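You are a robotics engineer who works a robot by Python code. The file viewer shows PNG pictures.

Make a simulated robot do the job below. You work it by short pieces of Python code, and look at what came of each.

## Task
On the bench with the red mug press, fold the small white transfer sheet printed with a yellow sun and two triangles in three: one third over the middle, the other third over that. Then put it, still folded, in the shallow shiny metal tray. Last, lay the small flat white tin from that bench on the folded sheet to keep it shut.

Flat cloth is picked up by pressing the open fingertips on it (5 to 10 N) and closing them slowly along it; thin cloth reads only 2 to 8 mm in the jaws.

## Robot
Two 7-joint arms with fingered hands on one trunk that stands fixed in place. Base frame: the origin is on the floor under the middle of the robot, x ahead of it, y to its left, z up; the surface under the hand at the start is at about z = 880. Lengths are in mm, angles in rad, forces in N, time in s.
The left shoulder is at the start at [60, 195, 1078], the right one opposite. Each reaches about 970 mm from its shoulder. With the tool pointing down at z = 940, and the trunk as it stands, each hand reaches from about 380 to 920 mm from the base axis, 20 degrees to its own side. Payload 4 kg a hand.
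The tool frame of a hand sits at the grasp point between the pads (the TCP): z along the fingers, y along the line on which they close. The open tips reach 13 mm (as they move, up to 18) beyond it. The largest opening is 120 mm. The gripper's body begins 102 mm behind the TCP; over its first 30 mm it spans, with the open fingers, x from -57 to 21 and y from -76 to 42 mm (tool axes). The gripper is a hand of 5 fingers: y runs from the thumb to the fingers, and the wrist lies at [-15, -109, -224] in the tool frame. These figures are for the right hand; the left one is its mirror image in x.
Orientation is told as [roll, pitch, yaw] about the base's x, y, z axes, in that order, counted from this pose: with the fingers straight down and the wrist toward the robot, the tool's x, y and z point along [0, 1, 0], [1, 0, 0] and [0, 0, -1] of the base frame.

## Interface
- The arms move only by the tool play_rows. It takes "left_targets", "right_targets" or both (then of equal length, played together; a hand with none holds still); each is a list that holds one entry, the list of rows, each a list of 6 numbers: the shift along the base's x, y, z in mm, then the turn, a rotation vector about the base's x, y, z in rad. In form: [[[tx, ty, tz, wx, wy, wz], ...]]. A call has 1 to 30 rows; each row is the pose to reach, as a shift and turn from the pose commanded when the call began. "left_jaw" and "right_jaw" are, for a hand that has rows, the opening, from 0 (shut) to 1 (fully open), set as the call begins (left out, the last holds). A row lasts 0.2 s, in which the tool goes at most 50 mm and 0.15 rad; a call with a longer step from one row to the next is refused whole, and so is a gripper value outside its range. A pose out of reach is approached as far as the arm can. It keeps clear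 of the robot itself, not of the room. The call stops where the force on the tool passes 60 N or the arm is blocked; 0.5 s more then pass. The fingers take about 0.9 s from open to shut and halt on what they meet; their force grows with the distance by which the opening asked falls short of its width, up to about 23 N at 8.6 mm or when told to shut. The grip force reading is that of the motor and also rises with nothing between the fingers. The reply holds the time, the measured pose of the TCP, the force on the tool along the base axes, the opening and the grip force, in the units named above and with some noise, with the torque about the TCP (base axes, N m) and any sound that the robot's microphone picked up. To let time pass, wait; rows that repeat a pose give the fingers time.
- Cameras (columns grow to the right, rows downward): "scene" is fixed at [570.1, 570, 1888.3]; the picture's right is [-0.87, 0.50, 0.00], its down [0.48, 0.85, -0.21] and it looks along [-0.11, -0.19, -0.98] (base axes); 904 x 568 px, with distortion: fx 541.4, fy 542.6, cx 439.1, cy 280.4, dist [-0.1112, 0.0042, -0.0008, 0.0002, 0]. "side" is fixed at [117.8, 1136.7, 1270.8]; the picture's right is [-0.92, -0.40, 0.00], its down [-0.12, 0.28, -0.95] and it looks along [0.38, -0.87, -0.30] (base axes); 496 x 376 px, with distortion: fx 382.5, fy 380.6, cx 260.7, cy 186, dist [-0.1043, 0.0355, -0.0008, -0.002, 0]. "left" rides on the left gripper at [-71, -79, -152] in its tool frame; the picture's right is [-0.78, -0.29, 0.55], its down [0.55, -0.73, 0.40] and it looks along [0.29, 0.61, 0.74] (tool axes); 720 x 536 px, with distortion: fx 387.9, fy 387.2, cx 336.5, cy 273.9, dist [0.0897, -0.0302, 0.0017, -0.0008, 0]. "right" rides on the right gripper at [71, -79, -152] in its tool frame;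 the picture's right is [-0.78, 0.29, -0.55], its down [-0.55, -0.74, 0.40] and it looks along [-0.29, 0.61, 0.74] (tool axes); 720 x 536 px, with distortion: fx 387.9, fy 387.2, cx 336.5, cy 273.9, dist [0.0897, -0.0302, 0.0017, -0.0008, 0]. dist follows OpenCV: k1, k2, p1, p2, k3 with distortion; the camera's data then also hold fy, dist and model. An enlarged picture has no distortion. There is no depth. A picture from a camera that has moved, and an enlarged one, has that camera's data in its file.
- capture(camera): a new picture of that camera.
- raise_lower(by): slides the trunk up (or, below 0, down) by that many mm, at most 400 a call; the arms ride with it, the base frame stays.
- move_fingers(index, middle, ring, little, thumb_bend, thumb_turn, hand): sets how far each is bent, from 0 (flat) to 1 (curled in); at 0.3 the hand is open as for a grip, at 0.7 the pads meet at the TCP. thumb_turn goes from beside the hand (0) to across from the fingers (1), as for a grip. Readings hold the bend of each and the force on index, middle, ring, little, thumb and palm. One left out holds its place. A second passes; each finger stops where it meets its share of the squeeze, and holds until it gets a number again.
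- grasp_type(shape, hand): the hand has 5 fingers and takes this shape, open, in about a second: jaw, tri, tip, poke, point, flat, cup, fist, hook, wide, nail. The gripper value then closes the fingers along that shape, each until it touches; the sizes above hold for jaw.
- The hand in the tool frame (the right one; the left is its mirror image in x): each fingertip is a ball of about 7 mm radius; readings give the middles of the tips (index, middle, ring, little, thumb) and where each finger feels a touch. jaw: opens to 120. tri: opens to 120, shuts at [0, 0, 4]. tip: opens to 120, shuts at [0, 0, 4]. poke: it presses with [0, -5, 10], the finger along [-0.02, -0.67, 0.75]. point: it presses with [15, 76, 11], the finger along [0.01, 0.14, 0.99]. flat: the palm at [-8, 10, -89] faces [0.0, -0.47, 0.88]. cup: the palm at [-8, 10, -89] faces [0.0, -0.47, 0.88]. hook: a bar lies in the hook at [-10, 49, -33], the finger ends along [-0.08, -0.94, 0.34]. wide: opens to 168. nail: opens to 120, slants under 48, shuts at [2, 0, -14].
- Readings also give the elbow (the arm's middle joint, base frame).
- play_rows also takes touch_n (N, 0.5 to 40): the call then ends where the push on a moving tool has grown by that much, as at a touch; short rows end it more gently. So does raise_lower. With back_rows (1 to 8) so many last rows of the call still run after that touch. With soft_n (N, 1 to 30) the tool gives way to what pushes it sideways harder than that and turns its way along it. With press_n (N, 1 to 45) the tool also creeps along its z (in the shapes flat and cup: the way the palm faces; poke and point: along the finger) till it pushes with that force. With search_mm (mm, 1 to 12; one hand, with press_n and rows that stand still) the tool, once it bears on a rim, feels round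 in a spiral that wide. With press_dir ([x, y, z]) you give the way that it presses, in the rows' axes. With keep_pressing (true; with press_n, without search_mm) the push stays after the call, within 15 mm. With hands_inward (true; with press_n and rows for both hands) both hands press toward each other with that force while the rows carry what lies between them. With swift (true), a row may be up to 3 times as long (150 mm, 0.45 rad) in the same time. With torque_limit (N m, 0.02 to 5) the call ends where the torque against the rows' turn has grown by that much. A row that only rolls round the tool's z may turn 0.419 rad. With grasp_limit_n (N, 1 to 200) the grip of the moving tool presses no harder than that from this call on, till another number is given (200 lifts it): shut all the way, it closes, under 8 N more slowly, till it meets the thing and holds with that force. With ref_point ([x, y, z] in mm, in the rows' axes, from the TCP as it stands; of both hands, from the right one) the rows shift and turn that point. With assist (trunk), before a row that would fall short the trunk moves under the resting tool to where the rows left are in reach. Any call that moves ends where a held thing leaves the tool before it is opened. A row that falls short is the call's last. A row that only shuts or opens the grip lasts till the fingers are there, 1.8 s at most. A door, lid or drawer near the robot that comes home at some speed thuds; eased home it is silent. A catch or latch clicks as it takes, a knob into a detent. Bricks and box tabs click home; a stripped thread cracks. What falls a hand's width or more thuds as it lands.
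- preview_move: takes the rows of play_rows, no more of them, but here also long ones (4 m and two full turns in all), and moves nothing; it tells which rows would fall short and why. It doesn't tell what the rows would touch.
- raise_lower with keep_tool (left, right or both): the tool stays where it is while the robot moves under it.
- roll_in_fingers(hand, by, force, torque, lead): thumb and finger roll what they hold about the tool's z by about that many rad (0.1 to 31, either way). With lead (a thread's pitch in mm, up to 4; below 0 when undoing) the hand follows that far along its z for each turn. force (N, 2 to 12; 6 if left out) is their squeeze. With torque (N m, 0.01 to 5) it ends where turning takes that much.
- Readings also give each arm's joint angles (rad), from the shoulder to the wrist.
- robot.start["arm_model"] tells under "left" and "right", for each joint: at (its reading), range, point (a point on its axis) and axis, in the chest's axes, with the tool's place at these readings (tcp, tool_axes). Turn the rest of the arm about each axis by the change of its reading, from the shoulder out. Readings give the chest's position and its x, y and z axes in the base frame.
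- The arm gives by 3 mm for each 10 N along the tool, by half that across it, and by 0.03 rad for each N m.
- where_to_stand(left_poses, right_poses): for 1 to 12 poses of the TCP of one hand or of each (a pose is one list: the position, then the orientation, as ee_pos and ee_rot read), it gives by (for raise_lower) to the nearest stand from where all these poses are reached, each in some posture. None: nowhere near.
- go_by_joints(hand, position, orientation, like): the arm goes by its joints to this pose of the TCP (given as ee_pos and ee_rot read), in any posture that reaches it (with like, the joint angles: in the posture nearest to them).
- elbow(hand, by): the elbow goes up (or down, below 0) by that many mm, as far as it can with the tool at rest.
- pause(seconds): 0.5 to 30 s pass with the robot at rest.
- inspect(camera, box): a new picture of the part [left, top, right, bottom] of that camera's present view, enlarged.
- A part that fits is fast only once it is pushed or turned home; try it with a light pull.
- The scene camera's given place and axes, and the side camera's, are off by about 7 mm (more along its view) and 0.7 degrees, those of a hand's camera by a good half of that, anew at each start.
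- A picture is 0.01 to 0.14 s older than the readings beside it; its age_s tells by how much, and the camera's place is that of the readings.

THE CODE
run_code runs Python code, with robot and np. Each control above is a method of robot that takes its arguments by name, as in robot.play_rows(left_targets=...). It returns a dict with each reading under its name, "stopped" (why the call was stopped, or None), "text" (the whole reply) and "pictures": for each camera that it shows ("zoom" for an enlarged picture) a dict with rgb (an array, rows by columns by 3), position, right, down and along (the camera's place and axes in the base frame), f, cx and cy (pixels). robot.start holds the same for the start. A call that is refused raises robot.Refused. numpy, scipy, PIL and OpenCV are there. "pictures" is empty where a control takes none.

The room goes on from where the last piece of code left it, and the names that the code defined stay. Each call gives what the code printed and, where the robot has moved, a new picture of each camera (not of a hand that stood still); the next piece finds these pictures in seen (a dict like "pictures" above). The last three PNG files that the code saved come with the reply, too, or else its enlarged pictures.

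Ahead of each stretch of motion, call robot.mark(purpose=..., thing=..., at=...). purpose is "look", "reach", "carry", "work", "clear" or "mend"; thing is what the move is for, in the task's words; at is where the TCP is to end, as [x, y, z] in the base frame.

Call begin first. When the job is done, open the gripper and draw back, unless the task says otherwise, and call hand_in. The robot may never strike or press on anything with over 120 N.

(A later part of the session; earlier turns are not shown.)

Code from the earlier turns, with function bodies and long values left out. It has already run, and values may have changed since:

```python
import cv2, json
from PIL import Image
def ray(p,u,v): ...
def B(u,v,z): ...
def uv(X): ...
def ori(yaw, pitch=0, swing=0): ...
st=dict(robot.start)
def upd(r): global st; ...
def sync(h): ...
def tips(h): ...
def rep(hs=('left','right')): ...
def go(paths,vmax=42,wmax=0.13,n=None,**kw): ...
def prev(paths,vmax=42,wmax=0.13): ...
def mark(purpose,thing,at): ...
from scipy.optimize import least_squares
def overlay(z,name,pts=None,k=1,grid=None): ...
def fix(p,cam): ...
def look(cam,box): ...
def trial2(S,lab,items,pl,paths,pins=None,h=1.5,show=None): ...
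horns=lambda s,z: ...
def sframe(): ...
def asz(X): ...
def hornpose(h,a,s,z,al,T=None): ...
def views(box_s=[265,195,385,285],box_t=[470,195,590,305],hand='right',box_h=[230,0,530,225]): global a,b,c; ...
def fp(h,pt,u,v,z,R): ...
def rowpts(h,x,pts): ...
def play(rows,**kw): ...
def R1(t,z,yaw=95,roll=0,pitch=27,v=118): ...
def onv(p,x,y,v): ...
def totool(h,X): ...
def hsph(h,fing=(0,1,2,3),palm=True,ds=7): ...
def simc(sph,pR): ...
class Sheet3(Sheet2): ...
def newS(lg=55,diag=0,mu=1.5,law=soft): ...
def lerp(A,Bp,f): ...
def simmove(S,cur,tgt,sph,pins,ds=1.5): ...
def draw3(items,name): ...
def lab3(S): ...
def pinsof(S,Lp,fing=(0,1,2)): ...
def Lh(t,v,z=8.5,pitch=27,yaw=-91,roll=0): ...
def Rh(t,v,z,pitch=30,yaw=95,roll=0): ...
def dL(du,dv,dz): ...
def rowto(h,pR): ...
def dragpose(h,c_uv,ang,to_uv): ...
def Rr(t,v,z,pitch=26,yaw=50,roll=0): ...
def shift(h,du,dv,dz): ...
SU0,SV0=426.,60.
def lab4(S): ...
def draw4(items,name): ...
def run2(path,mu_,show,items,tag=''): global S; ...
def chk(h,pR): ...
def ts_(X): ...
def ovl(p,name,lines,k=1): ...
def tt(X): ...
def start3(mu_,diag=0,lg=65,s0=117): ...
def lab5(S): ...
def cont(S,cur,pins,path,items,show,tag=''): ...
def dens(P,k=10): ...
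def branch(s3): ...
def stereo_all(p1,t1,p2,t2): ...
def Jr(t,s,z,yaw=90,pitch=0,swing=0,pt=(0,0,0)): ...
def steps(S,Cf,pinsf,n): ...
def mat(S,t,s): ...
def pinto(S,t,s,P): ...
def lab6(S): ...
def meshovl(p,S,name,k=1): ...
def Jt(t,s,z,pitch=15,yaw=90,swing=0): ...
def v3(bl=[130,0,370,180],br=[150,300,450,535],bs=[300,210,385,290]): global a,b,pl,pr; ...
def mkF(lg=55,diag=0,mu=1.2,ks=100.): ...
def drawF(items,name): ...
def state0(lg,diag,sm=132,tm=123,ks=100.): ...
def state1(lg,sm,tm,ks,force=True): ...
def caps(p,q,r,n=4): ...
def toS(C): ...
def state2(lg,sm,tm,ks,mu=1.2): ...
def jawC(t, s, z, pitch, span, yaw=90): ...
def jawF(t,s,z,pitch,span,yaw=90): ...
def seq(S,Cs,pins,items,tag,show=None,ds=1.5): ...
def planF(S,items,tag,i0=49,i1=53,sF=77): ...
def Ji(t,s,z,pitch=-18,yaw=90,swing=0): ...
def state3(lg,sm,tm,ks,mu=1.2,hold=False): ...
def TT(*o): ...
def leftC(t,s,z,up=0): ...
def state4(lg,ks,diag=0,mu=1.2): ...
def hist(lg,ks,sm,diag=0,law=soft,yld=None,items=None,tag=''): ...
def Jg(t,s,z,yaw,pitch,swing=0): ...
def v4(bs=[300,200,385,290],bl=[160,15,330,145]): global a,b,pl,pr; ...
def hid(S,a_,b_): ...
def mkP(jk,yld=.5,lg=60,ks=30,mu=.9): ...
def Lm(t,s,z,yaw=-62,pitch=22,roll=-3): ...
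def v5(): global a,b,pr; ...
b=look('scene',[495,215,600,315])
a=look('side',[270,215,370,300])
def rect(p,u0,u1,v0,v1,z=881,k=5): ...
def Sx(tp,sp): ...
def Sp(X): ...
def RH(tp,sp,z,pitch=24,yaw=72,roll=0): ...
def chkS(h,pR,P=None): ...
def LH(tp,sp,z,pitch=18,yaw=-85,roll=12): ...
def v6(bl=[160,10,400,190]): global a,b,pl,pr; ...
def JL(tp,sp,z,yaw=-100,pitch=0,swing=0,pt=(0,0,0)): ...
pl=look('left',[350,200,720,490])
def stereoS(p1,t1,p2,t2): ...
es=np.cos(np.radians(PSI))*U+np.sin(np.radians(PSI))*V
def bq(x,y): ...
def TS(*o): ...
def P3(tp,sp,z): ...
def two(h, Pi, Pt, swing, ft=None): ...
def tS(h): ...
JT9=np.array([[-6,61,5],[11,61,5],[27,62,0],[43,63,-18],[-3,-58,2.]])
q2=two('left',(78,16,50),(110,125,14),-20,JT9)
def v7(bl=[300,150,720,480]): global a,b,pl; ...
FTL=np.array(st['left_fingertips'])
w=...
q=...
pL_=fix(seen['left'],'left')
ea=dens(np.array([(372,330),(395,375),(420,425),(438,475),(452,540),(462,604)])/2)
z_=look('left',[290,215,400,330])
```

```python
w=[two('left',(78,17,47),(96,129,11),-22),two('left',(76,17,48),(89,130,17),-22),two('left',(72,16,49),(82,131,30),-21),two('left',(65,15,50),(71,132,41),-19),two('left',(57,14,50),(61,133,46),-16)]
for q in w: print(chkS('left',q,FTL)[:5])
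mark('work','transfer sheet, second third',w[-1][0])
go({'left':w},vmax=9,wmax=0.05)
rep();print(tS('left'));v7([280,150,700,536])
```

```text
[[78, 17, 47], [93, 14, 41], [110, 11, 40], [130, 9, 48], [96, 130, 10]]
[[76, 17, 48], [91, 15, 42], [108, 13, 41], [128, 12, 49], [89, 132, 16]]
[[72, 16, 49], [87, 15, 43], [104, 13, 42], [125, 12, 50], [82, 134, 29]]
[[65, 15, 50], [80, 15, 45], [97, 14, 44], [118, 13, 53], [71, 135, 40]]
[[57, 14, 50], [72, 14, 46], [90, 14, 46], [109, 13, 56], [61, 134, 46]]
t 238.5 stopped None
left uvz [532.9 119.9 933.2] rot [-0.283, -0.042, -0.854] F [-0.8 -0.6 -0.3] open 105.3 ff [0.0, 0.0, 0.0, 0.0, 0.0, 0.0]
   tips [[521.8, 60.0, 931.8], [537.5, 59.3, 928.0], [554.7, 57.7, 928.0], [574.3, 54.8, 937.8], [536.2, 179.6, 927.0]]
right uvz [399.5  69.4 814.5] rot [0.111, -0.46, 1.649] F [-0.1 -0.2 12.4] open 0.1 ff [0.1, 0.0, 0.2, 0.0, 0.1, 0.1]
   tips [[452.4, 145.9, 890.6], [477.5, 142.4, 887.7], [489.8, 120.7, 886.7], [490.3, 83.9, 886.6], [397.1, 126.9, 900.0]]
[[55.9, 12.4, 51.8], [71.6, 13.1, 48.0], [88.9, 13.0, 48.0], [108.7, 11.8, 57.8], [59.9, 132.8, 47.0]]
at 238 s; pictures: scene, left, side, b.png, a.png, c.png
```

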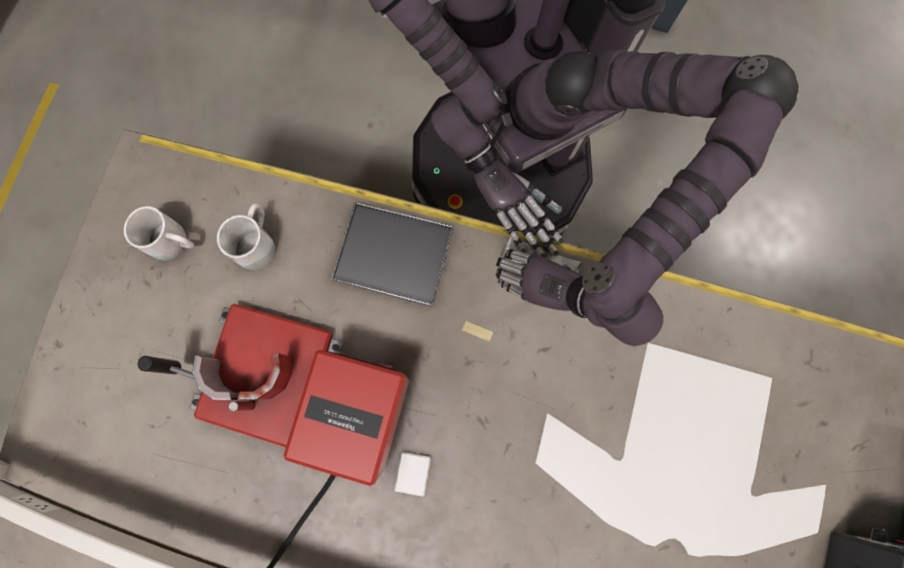

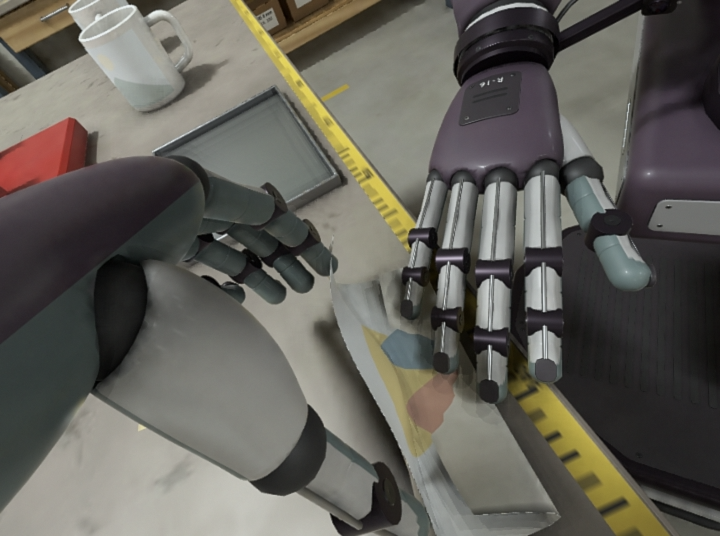

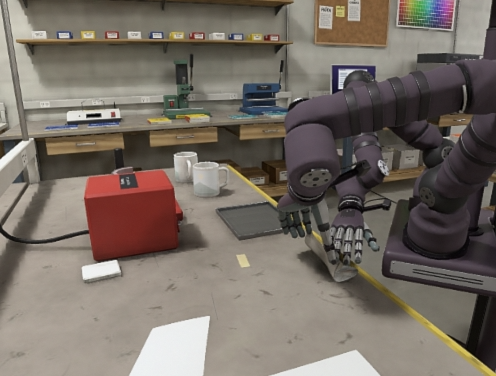

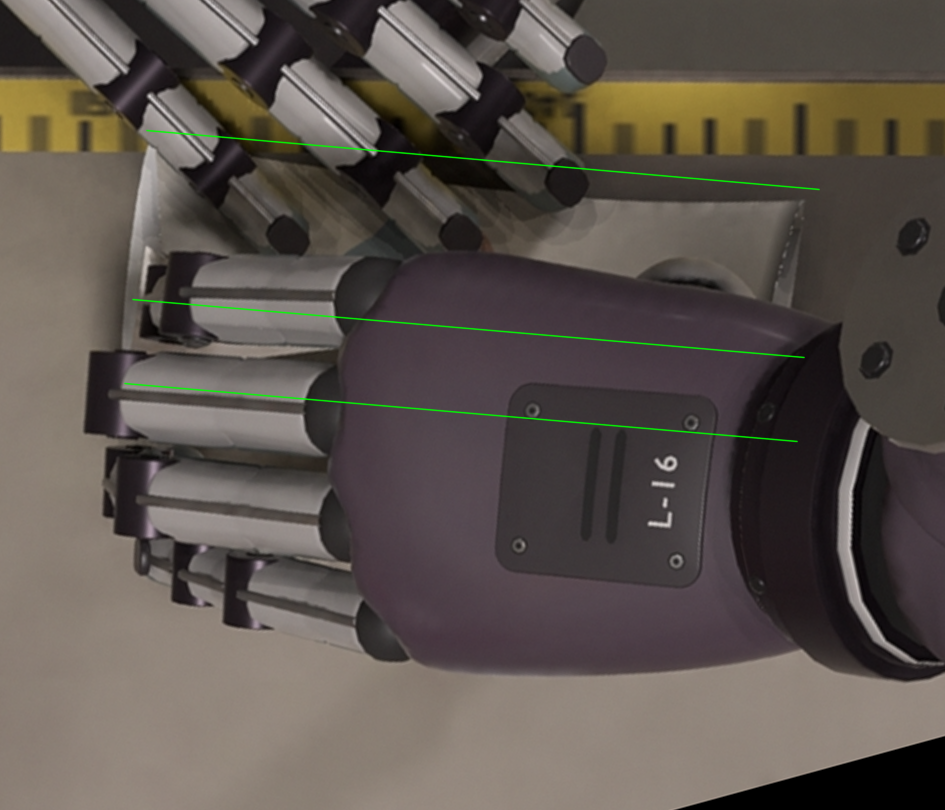

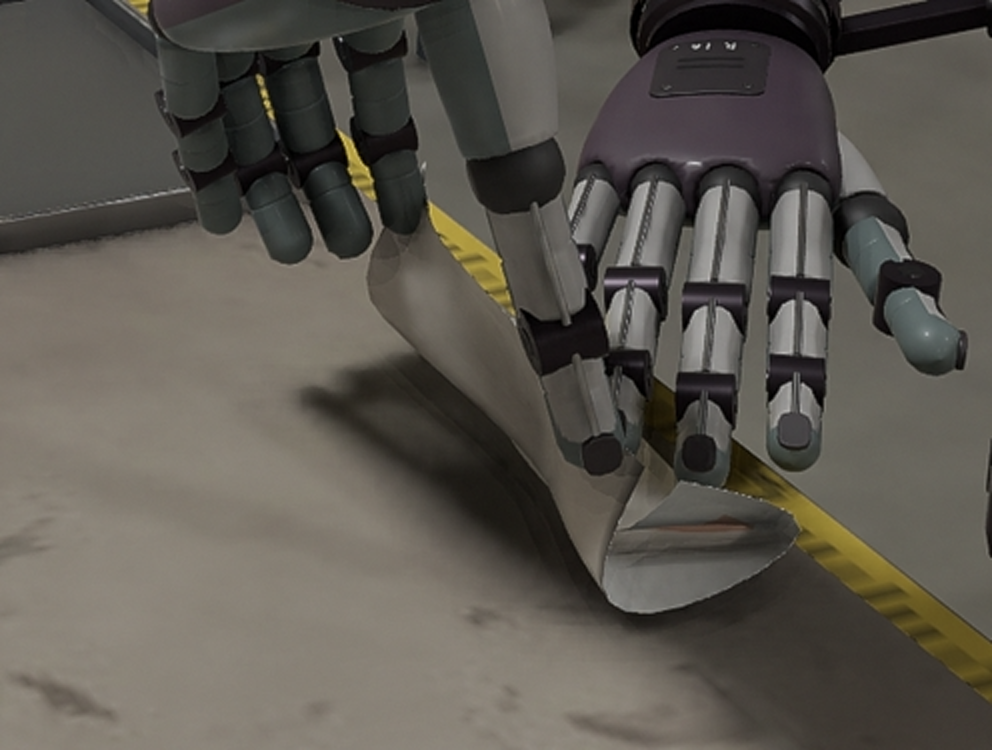

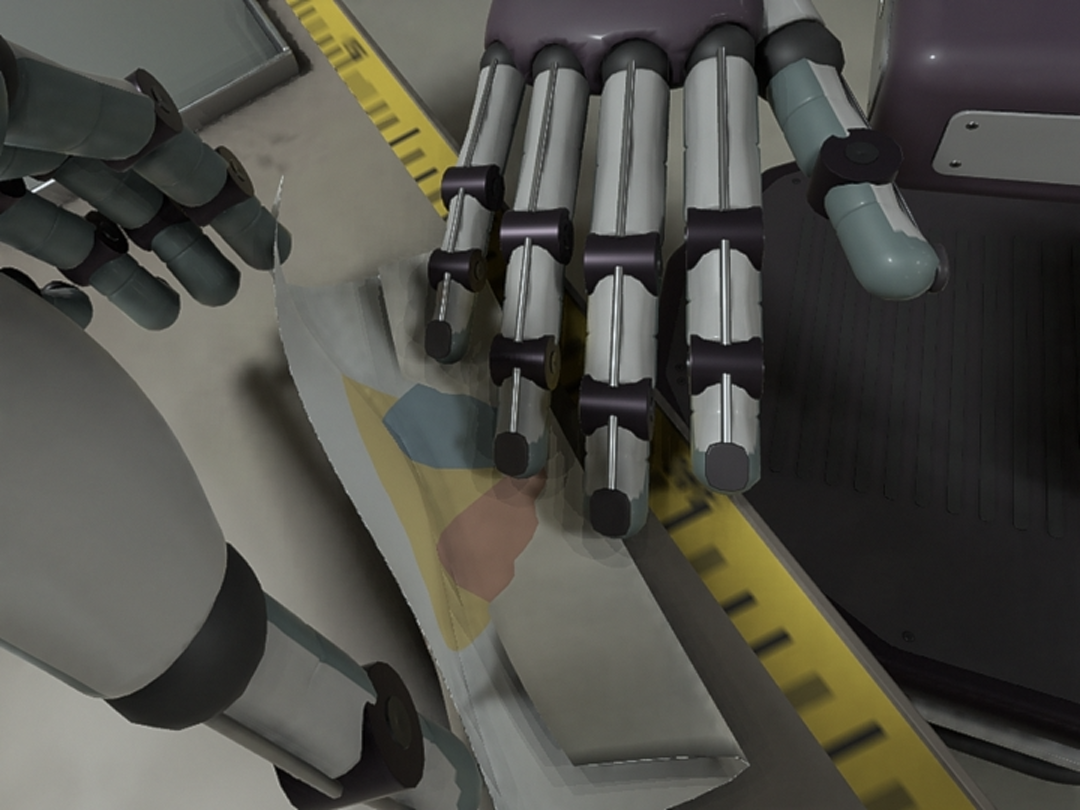

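```python
print('FR',TS((a,423/2,162/2),(pl,283/1.5,172/1.5),(b,*bq(143,247))))
def onS(p,x,y,sp):
    o,d=ray(p,x,y);P=P3(0,sp,0);return Sp(ts_(uv(o+d*((P-o)@es)/(d@es)))).tolist()
for x,y in [(643,461),(625,505),(610,550),(604,585),(620,608),(650,613),(720,592),(780,556),(801,535),(780,507),(720,489),(680,482)]: print((x,y),onS(a,x/2,y/2,146),onS(a,x/2,y/2,138))
a2=look('side',[318,245,365,287]);overlay(a2,'a.png',k=2)
z_=look('left',[280,200,440,360]);overlay(z_,'c.png',k=1.3)
z2_=look('left',[380,440,580,536]);overlay(z2_,'d.png',k=1.3)
```

```text
FR ([44.4, 0.3, 61.0], [1.5, 1.3, 0.2])
(643, 461) [50.4, 146.0, 46.7] [45.8, 138.0, 41.7]
(625, 505) [54.3, 146.0, 35.8] [49.8, 138.0, 30.7]
(610, 550) [57.4, 146.0, 24.5] [53.0, 138.0, 19.1]
(604, 585) [58.3, 146.0, 15.3] [53.9, 138.0, 9.8]
(620, 608) [53.7, 146.0, 8.3] [49.3, 138.0, 2.8]
(650, 613) [45.6, 146.0, 5.6] [41.1, 138.0, -0.0]
(720, 592) [27.4, 146.0, 8.1] [22.6, 138.0, 2.6]
(780, 556) [12.0, 146.0, 15.3] [7.0, 138.0, 9.8]
(801, 535) [6.8, 145.9, 20.1] [1.7, 138.0, 14.7]
(780, 507) [13.2, 146.0, 28.7] [8.2, 138.0, 23.4]
(720, 489) [29.6, 146.0, 36.1] [24.9, 138.0, 31.0]
(680, 482) [40.3, 146.0, 39.7] [35.7, 138.0, 34.6]
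at 238 s; pictures: a.png, c.png, d.png
```

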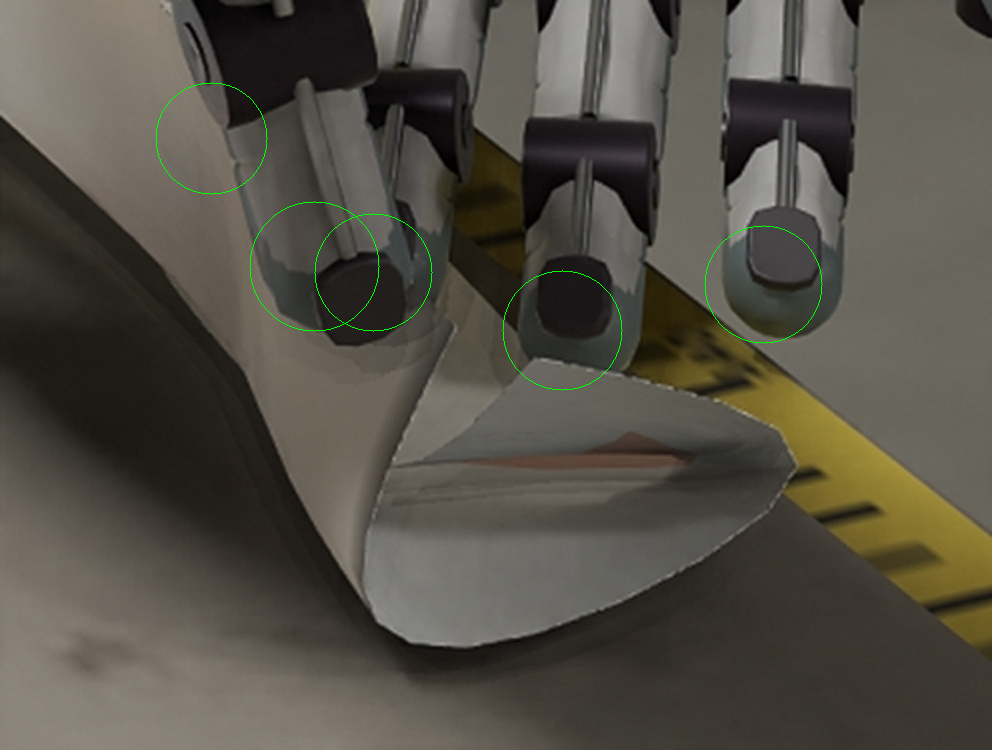

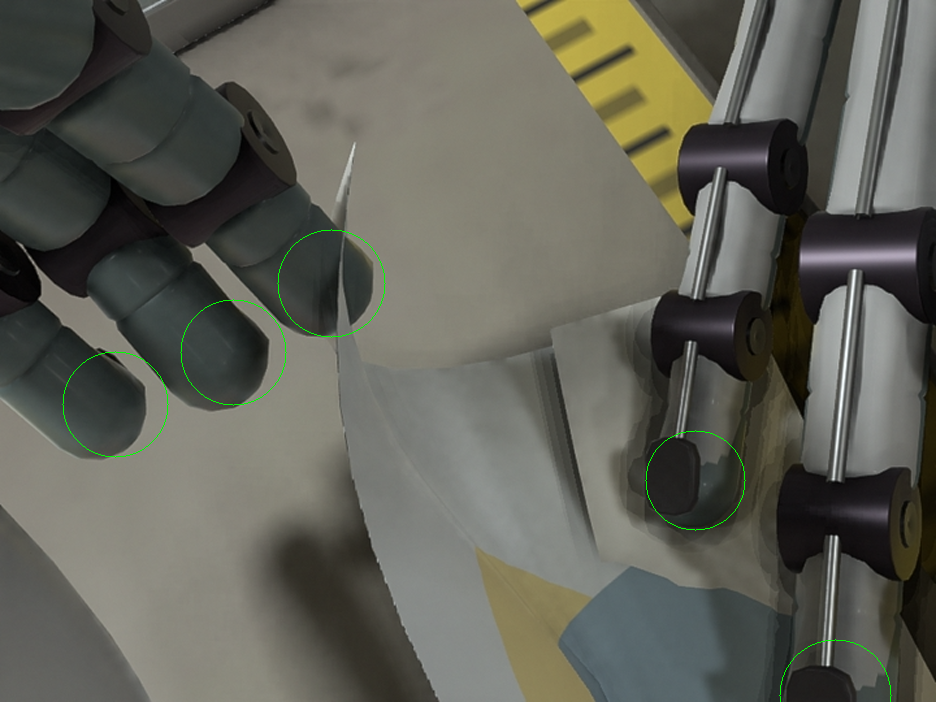

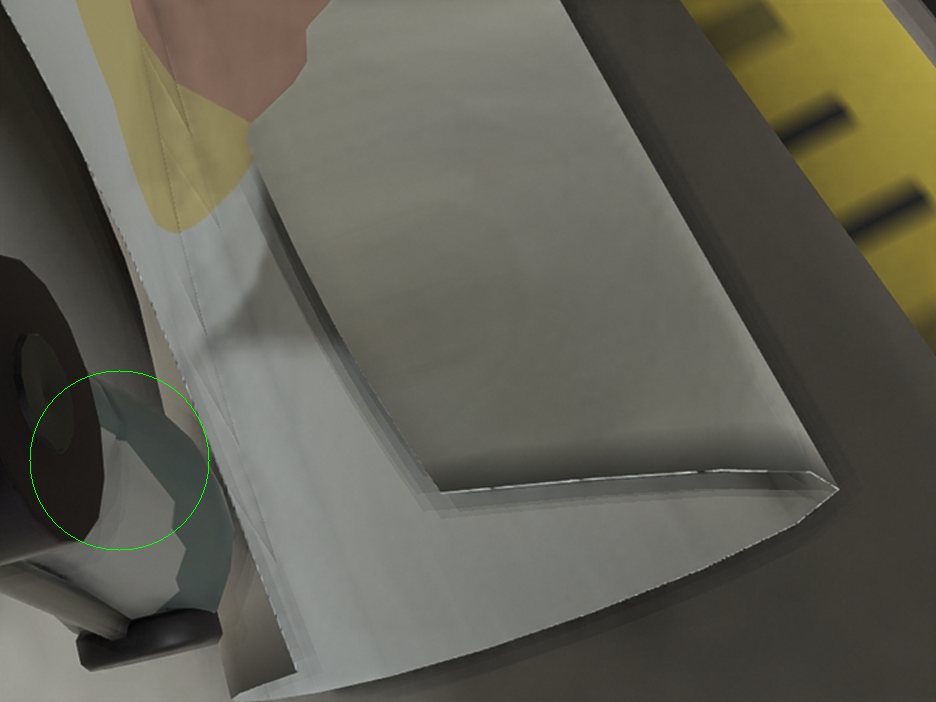

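```python
w=[two('left',(48,15,48),(54,134,42),-12),two('left',(39,16,44),(47,135,38),-8),two('left',(30,16,39),(40,135,33),-3)]
for q in w: print(chkS('left',q,FTL))
mark('work','transfer sheet, second third',w[-1][0])
go({'left':w},vmax=8,wmax=0.05)
rep();print(tS('left'));v7([280,150,700,536])
a2=look('side',[305,228,368,288]);overlay(a2,'b.png',k=2,pts=[])
```

```text
[[48, 15, 48], [64, 15, 45], [81, 15, 46], [100, 13, 57], [54, 135, 41], [61, 44, 145], [122, 56, 133], [16, 163, 207], [115, 196, 258]]
[[39, 16, 44], [55, 16, 42], [72, 15, 44], [90, 14, 57], [47, 136, 37], [46, 45, 142], [107, 56, 134], [-1, 165, 200], [94, 197, 258]]
[[30, 16, 39], [46, 15, 38], [63, 15, 42], [79, 13, 56], [40, 136, 33], [28, 46, 137], [90, 56, 135], [-22, 167, 190], [68, 198, 256]]
t 241.2 stopped None
left uvz [509.2 124.9 922.6] rot [-0.054, -0.069, -0.909] F [ 0.7 -0.1  0. ] open 104.8 ff [0.0, 0.0, 0.0, 0.1, 0.0, 0.0]
   tips [[495.7, 67.5, 921.7], [512.0, 64.0, 921.2], [528.7, 61.8, 925.1], [545.4, 58.7, 939.2], [516.6, 184.1, 914.7]]
right uvz [399.1  69.  814.6] rot [0.109, -0.462, 1.647] F [-1.4 -1.8 12.4] open 0.1 ff [0.1, 0.1, 0.3, 0.1, 0.0, 0.0]
   tips [[452.0, 145.3, 890.9], [477.1, 141.7, 888.1], [489.3, 120.0, 887.0], [489.5, 82.2, 886.1], [396.7, 126.4, 900.1]]
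[[29.3, 17.6, 41.7], [45.8, 15.6, 41.2], [62.6, 14.8, 45.1], [79.6, 13.2, 59.2], [39.9, 135.6, 34.7]]
at 241 s; pictures: scene, left, side, a.png, c.png, b.png
```

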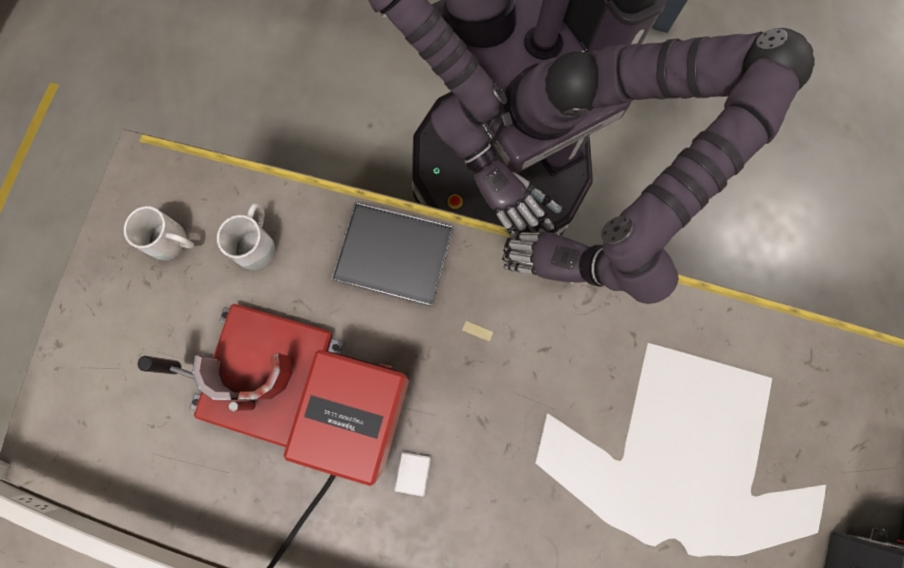

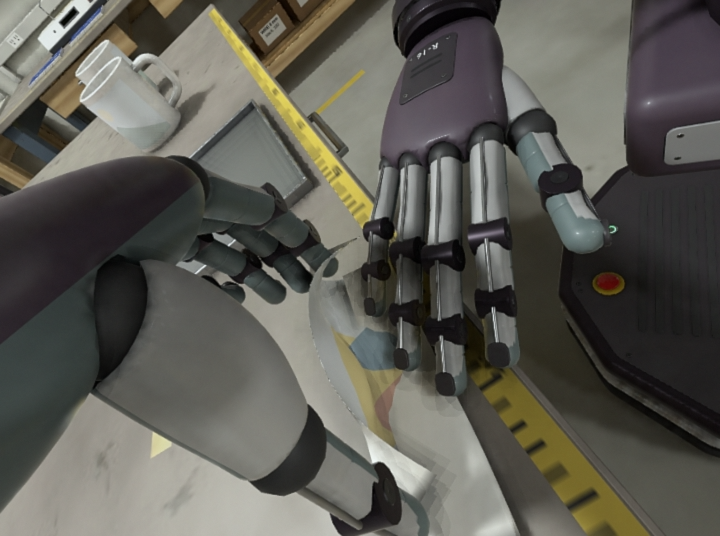

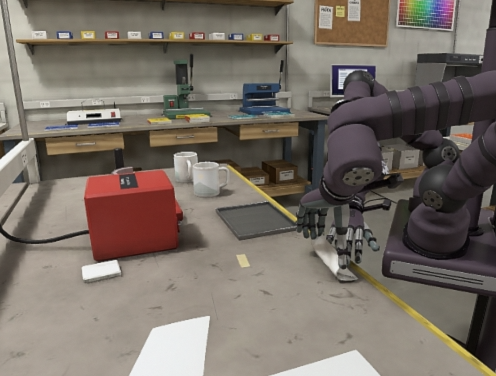

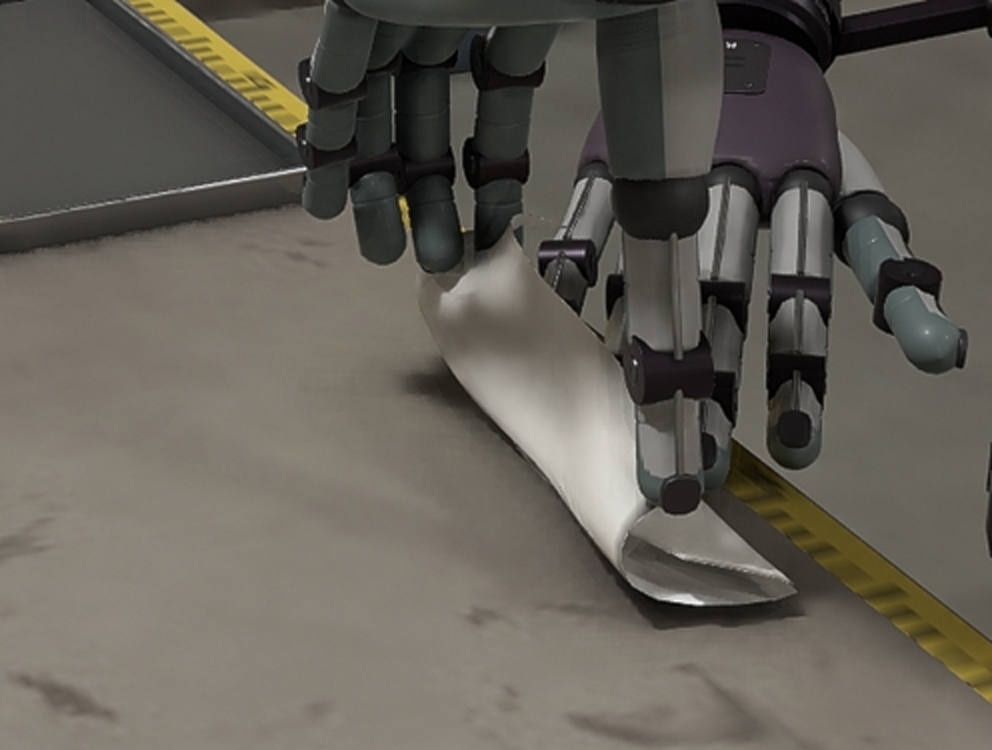

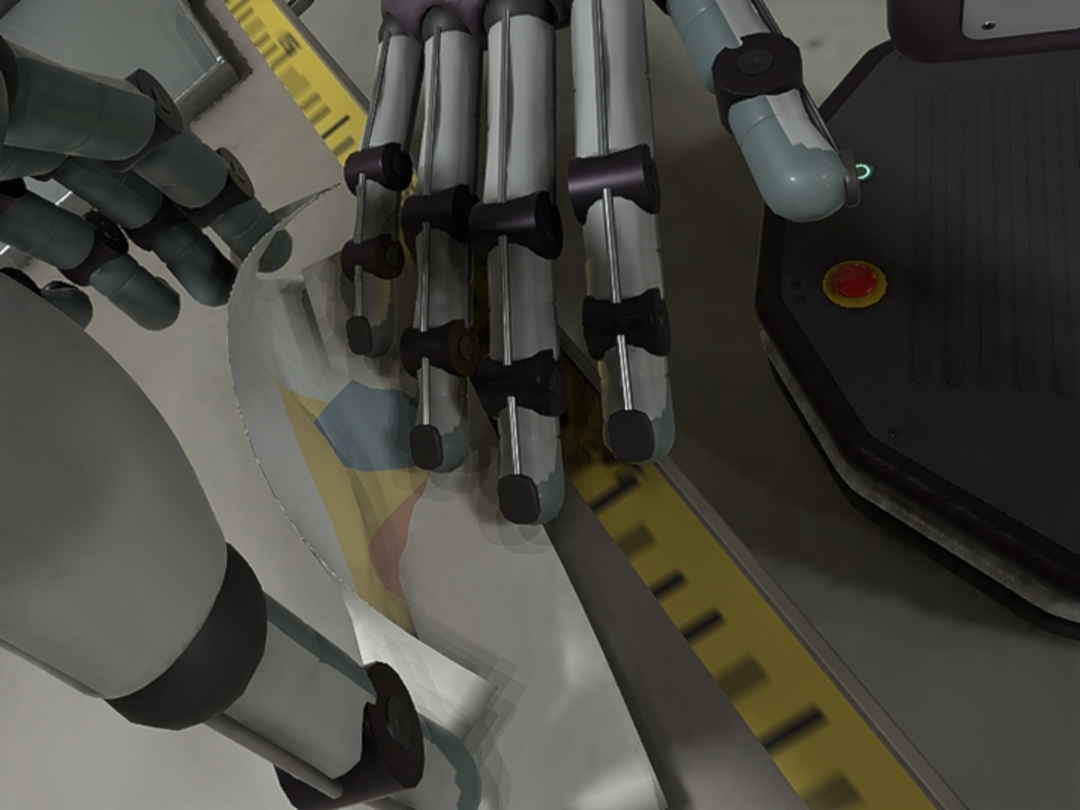

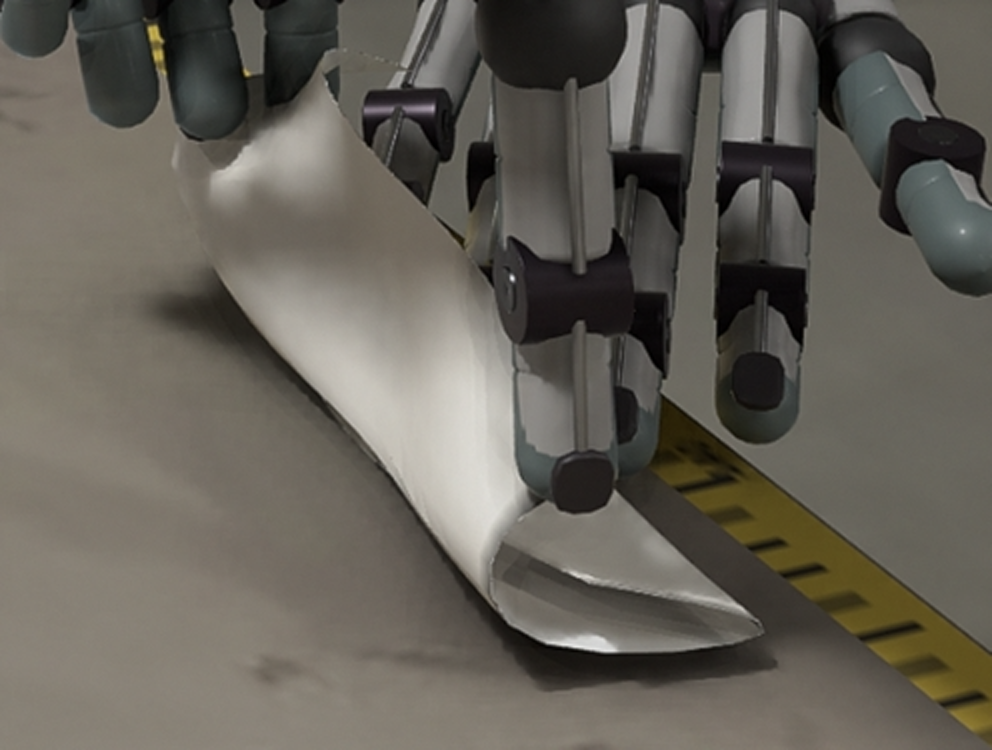

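```python
print('FR',TS((a2,412/2,65/2),(pl,340/1.5,185/1.5)))
ea=dens(np.array([(340,48),(325,62),(327,85),(345,115),(385,160),(430,210),(470,258),(495,288)])/2)
stereoS(pl,np.array([(262,238),(240,270),(228,320),(232,380),(250,445),(280,510),(320,565),(345,590)])/1.5,a2,ea)
for x,y in [(540,500),(515,520),(497,548),(490,585),(505,622),(545,645),(620,654),(700,648),(764,630),(720,608),(640,592),(575,570)]: print((x,y),onS(a2,x/2,y/2,146))
z_=look('left',[280,200,440,360]);overlay(z_,'c.png',k=1.3,pts=[])
z2_=look('left',[340,400,540,536]);overlay(z2_,'d.png',k=1.3,pts=[])
z3_=look('right',[330,100,560,290]);overlay(z3_,'e.png',k=1.3,pts=[])
```

```text
FR ([4.8, 13.9, 43.1], [1.0, 1.0])
[174.7 158.7] []
[160. 180.] []
[152.  213.3] []
[154.7 253.3] [[42.1, 61.3, 61.5]]
[166.7 296.7] [[43.0, 77.0, 60.6]]
[186.7 340. ] [[42.1, 91.7, 58.4]]
[213.3 376.7] [[39.7, 103.2, 54.3]]
[230.  393.3] [[37.8, 108.5, 51.4]]
(540, 500) [46.9, 146.0, 34.4]
(515, 520) [51.0, 146.0, 31.6]
(497, 548) [53.7, 146.0, 27.2]
(490, 585) [54.4, 146.0, 21.0]
(505, 622) [51.5, 146.0, 14.1]
(545, 645) [44.3, 146.0, 8.9]
(620, 654) [31.3, 146.0, 5.0]
(700, 648) [17.3, 146.0, 3.7]
(764, 630) [6.3, 146.0, 5.0]
(720, 608) [14.4, 146.0, 10.2]
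(640, 592) [28.6, 145.9, 15.4]
(575, 570) [40.1, 146.0, 21.2]
at 241 s; pictures: c.png, d.png, e.png
```

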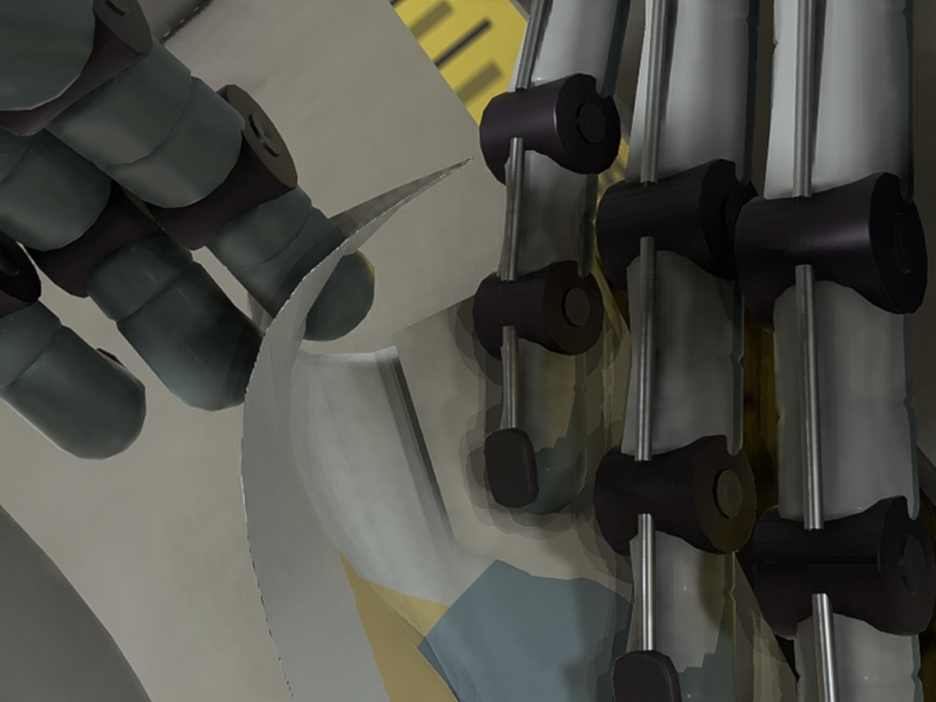

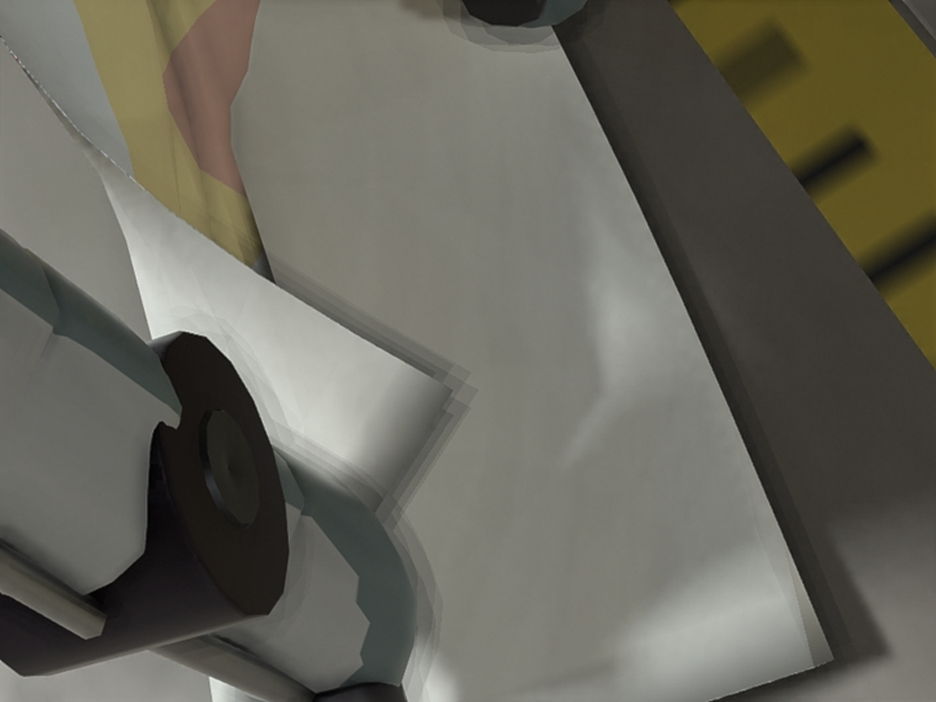

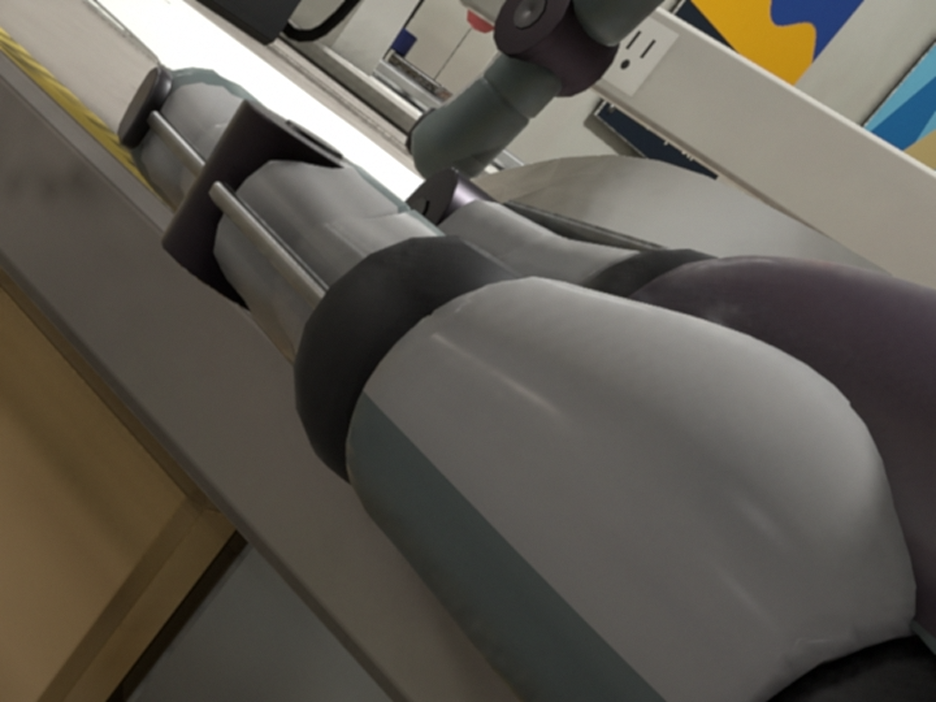

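```python
w=[two('left',(42,16,45),(49,135,39),-17),two('left',(57,16,49),(61,135,44),-35)]
for q in w: print(chkS('left',q,FTL))
prev({'left':w})
mark('mend','transfer sheet, second third',w[-1][0])
go({'left':w},vmax=20,wmax=0.12)
print({k:v for k,v in st.items() if k.startswith('left') and ('bend' in k or 'finger' in k)})
v7([280,150,700,536])
```

```text
[[42, 14, 44], [58, 14, 40], [75, 13, 40], [95, 12, 49], [49, 134, 39], [64, 42, 140], [123, 53, 124], [26, 161, 207], [129, 193, 250]]
[[57, 14, 48], [70, 14, 39], [87, 14, 34], [109, 12, 37], [61, 134, 44], [107, 40, 133], [159, 53, 99], [91, 157, 212], [202, 189, 221]]
7 every row is in reach
left fingertips at the last pose, as now bent (base frame): [[327.0, 413.0, 931.0], [338.0, 421.0, 921.0], [350.0, 432.0, 916.0], [368.0, 445.0, 919.0], [253.0, 506.0, 925.0]]
{'left_bend': [0.35, 0.35, 0.35, 0.35, 0.35, 0.98], 'left_finger forces': [0.0, 0.0, 0.0, 0.0, 0.1, 0.0], 'left_fingertips': [[-6.0, 58.5, 5.3], [10.6, 59.9, 5.0], [27.2, 60.3, 0.2], [43.4, 62.3, -14.7], [0.3, -60.0, 3.8]]}
at 243 s; pictures: scene, left, side, b.png, a.png, c.png
```

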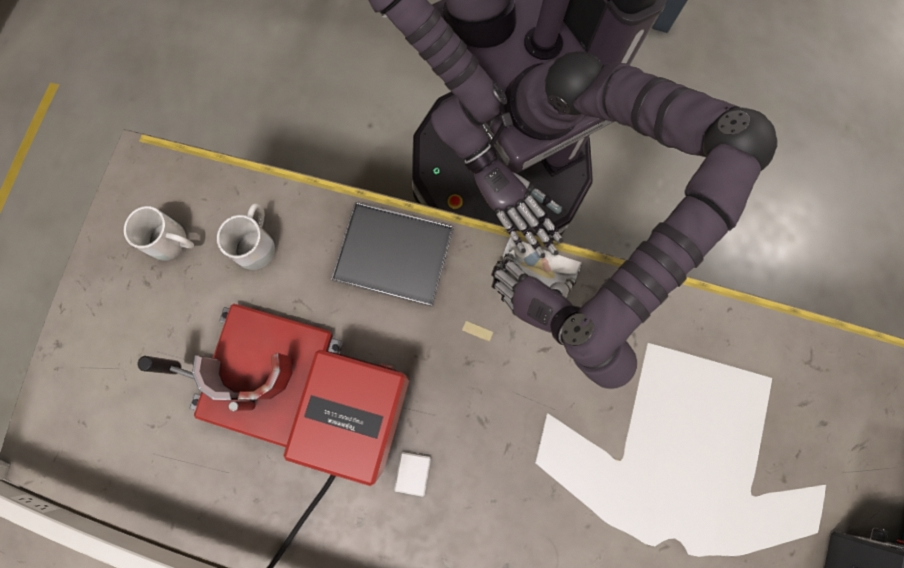

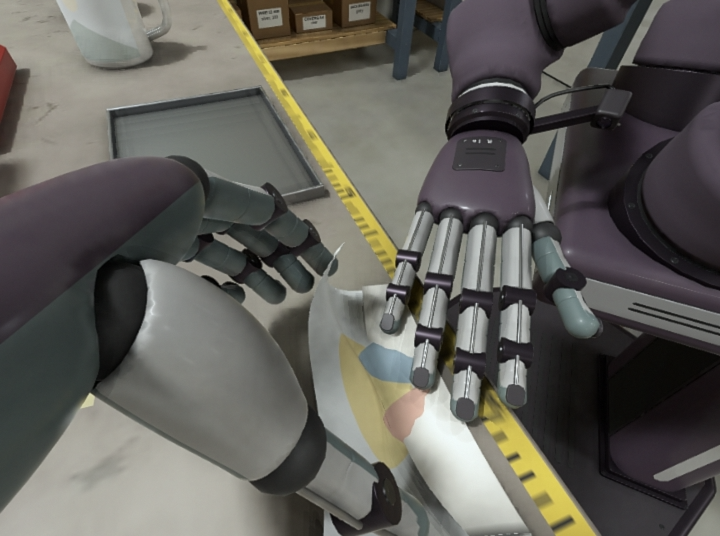

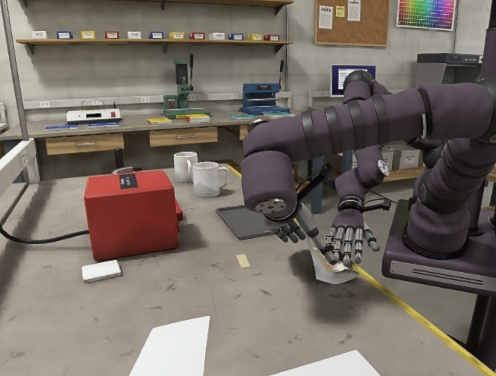

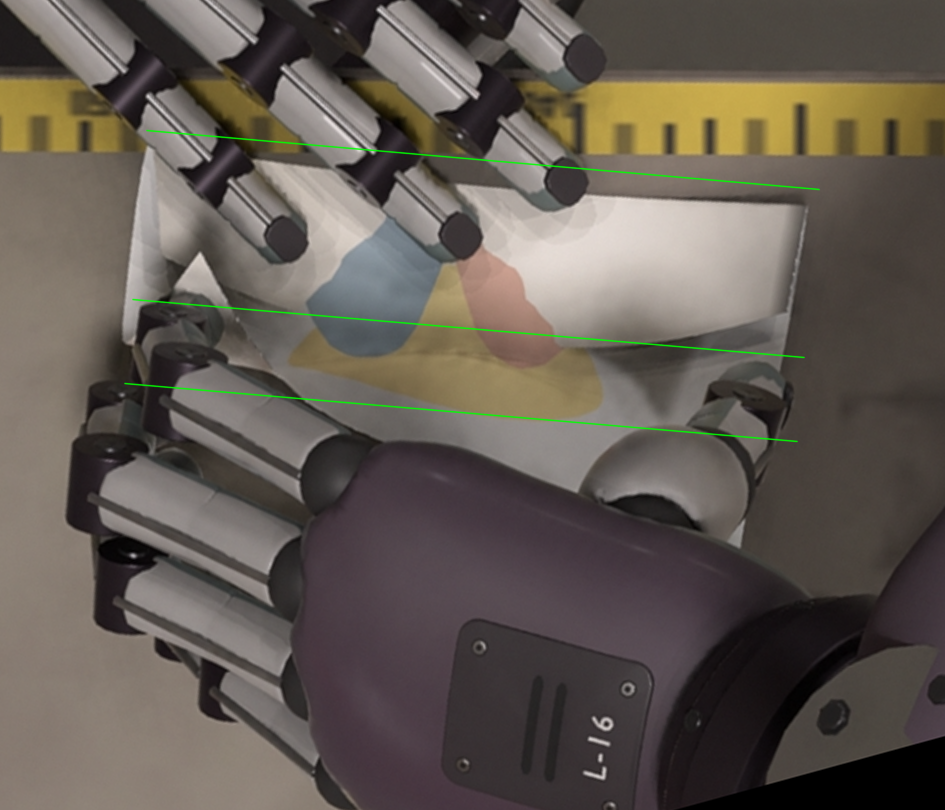

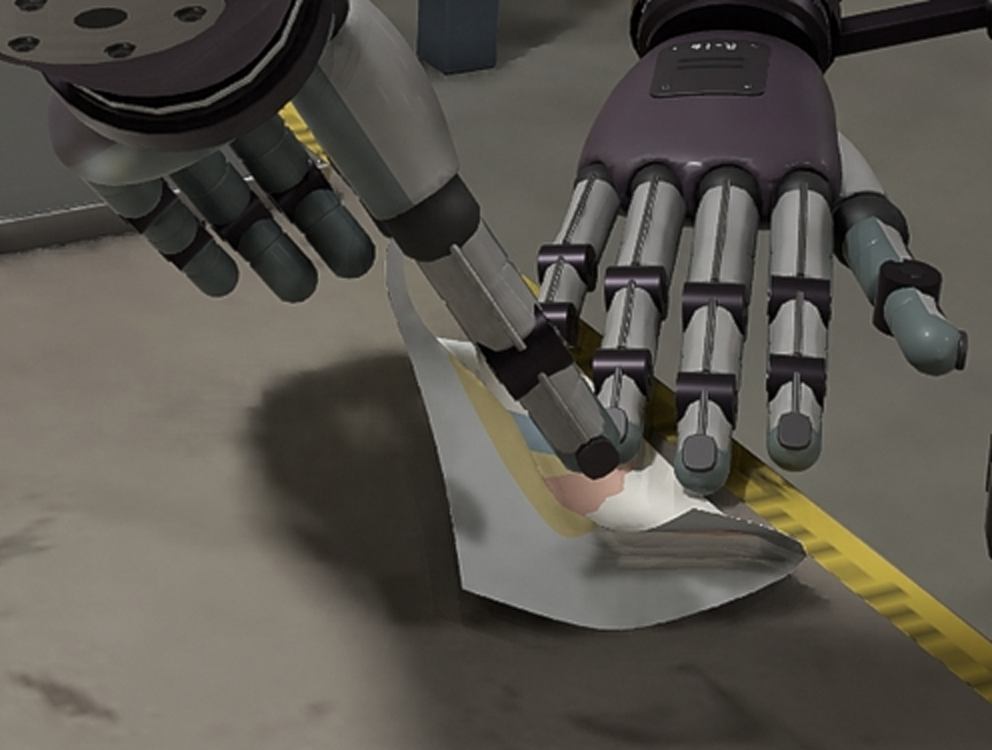

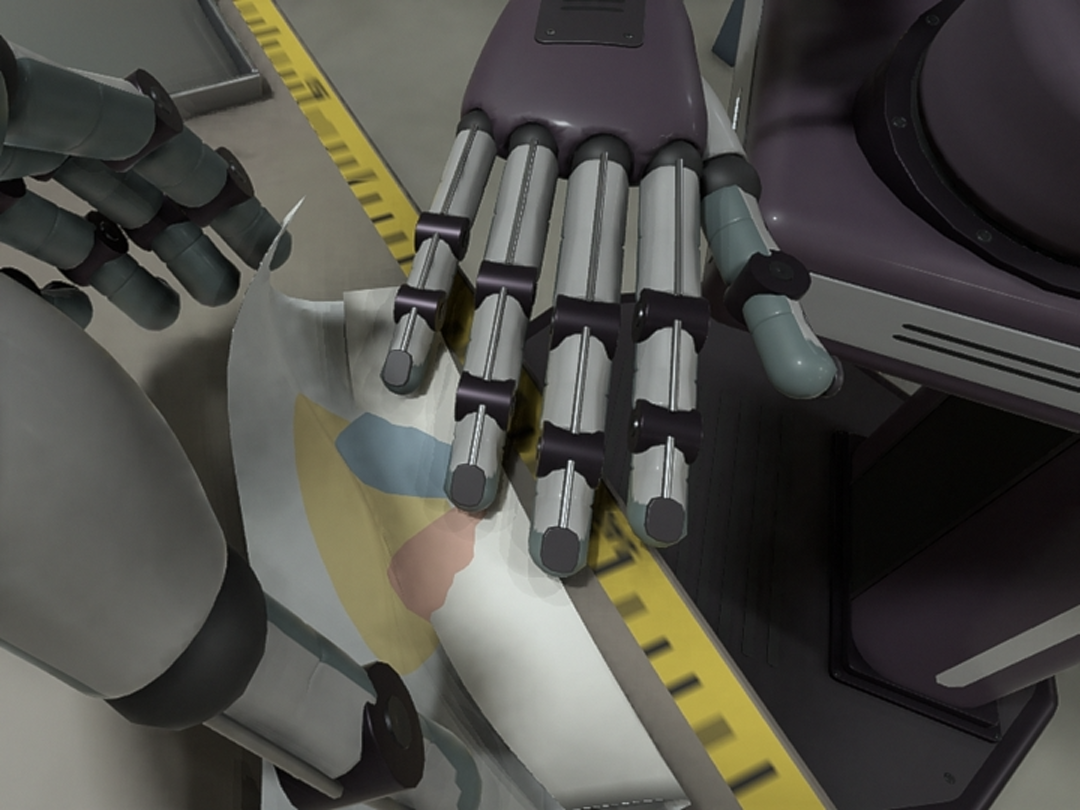

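```python
FT7=FTL.copy();FT7[:4,1]-=10.2;FT7[4,1]+=10.2
w=[two('left',(70,21,48),(96,128,44),-28,(FTL+FT7)/2),two('left',(79,25,44),(112,120,30),-24,FT7),two('left',(82,26,41),(108,120,13),-22,FT7)]
for q in w: print(chkS('left',q,FT7)[:5])
mark('mend','transfer sheet, second third',w[-1][0])
go({'left':w},vmax=18,wmax=0.10,left_jaw=0.70)
print(st['left_bend'],st['left_fingertips'],tS('left'))
upd(robot.move_fingers(middle=0.7,hand='left'))
print(st['left_bend'],st['left_fingertips'],tS('left'));rep(['left'])
v7([240,150,700,536])
```

```text
[[70, 26, 47], [85, 23, 40], [101, 20, 37], [122, 14, 42], [95, 123, 44]]
[[79, 25, 44], [93, 20, 38], [109, 15, 35], [129, 8, 43], [111, 118, 30]]
[[82, 26, 41], [96, 21, 35], [113, 17, 34], [133, 13, 42], [107, 118, 13]]
[0.42, 0.42, 0.42, 0.42, 0.42, 0.99] [[-5.7, 48.9, 4.9], [10.6, 48.9, 5.3], [26.6, 48.3, -0.9], [42.2, 52.7, -15.0], [-0.3, -50.1, 4.5]] [[83.5, 24.6, 42.1], [97.7, 19.8, 35.9], [114.7, 16.9, 35.5], [133.6, 10.6, 43.6], [107.8, 116.3, 13.3]]
[0.42, 0.68, 0.42, 0.42, 0.41, 0.99] [[-5.7, 48.9, 4.9], [11.0, 9.3, 5.4], [26.6, 48.3, -0.9], [42.2, 52.7, -15.0], [-0.3, -50.1, 4.5]] [[83.7, 24.5, 42.2], [105.9, 56.9, 24.8], [114.9, 16.7, 35.5], [133.7, 10.5, 43.7], [107.9, 116.1, 13.3]]
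t 246.9 stopped None
left uvz [571.  113.2 911. ] rot [-0.385, -0.28, -1.077] F [0.8 0.6 0.2] open 83.6 ff [0.0, 0.0, 0.0, 0.0, 0.0, 0.0]
   tips [[550.5, 69.6, 922.2], [575.5, 99.9, 904.8], [580.9, 59.1, 915.5], [599.1, 51.3, 923.7], [582.6, 158.8, 893.3]]
at 247 s; pictures: scene, left, side, b.png, a.png, c.png
```

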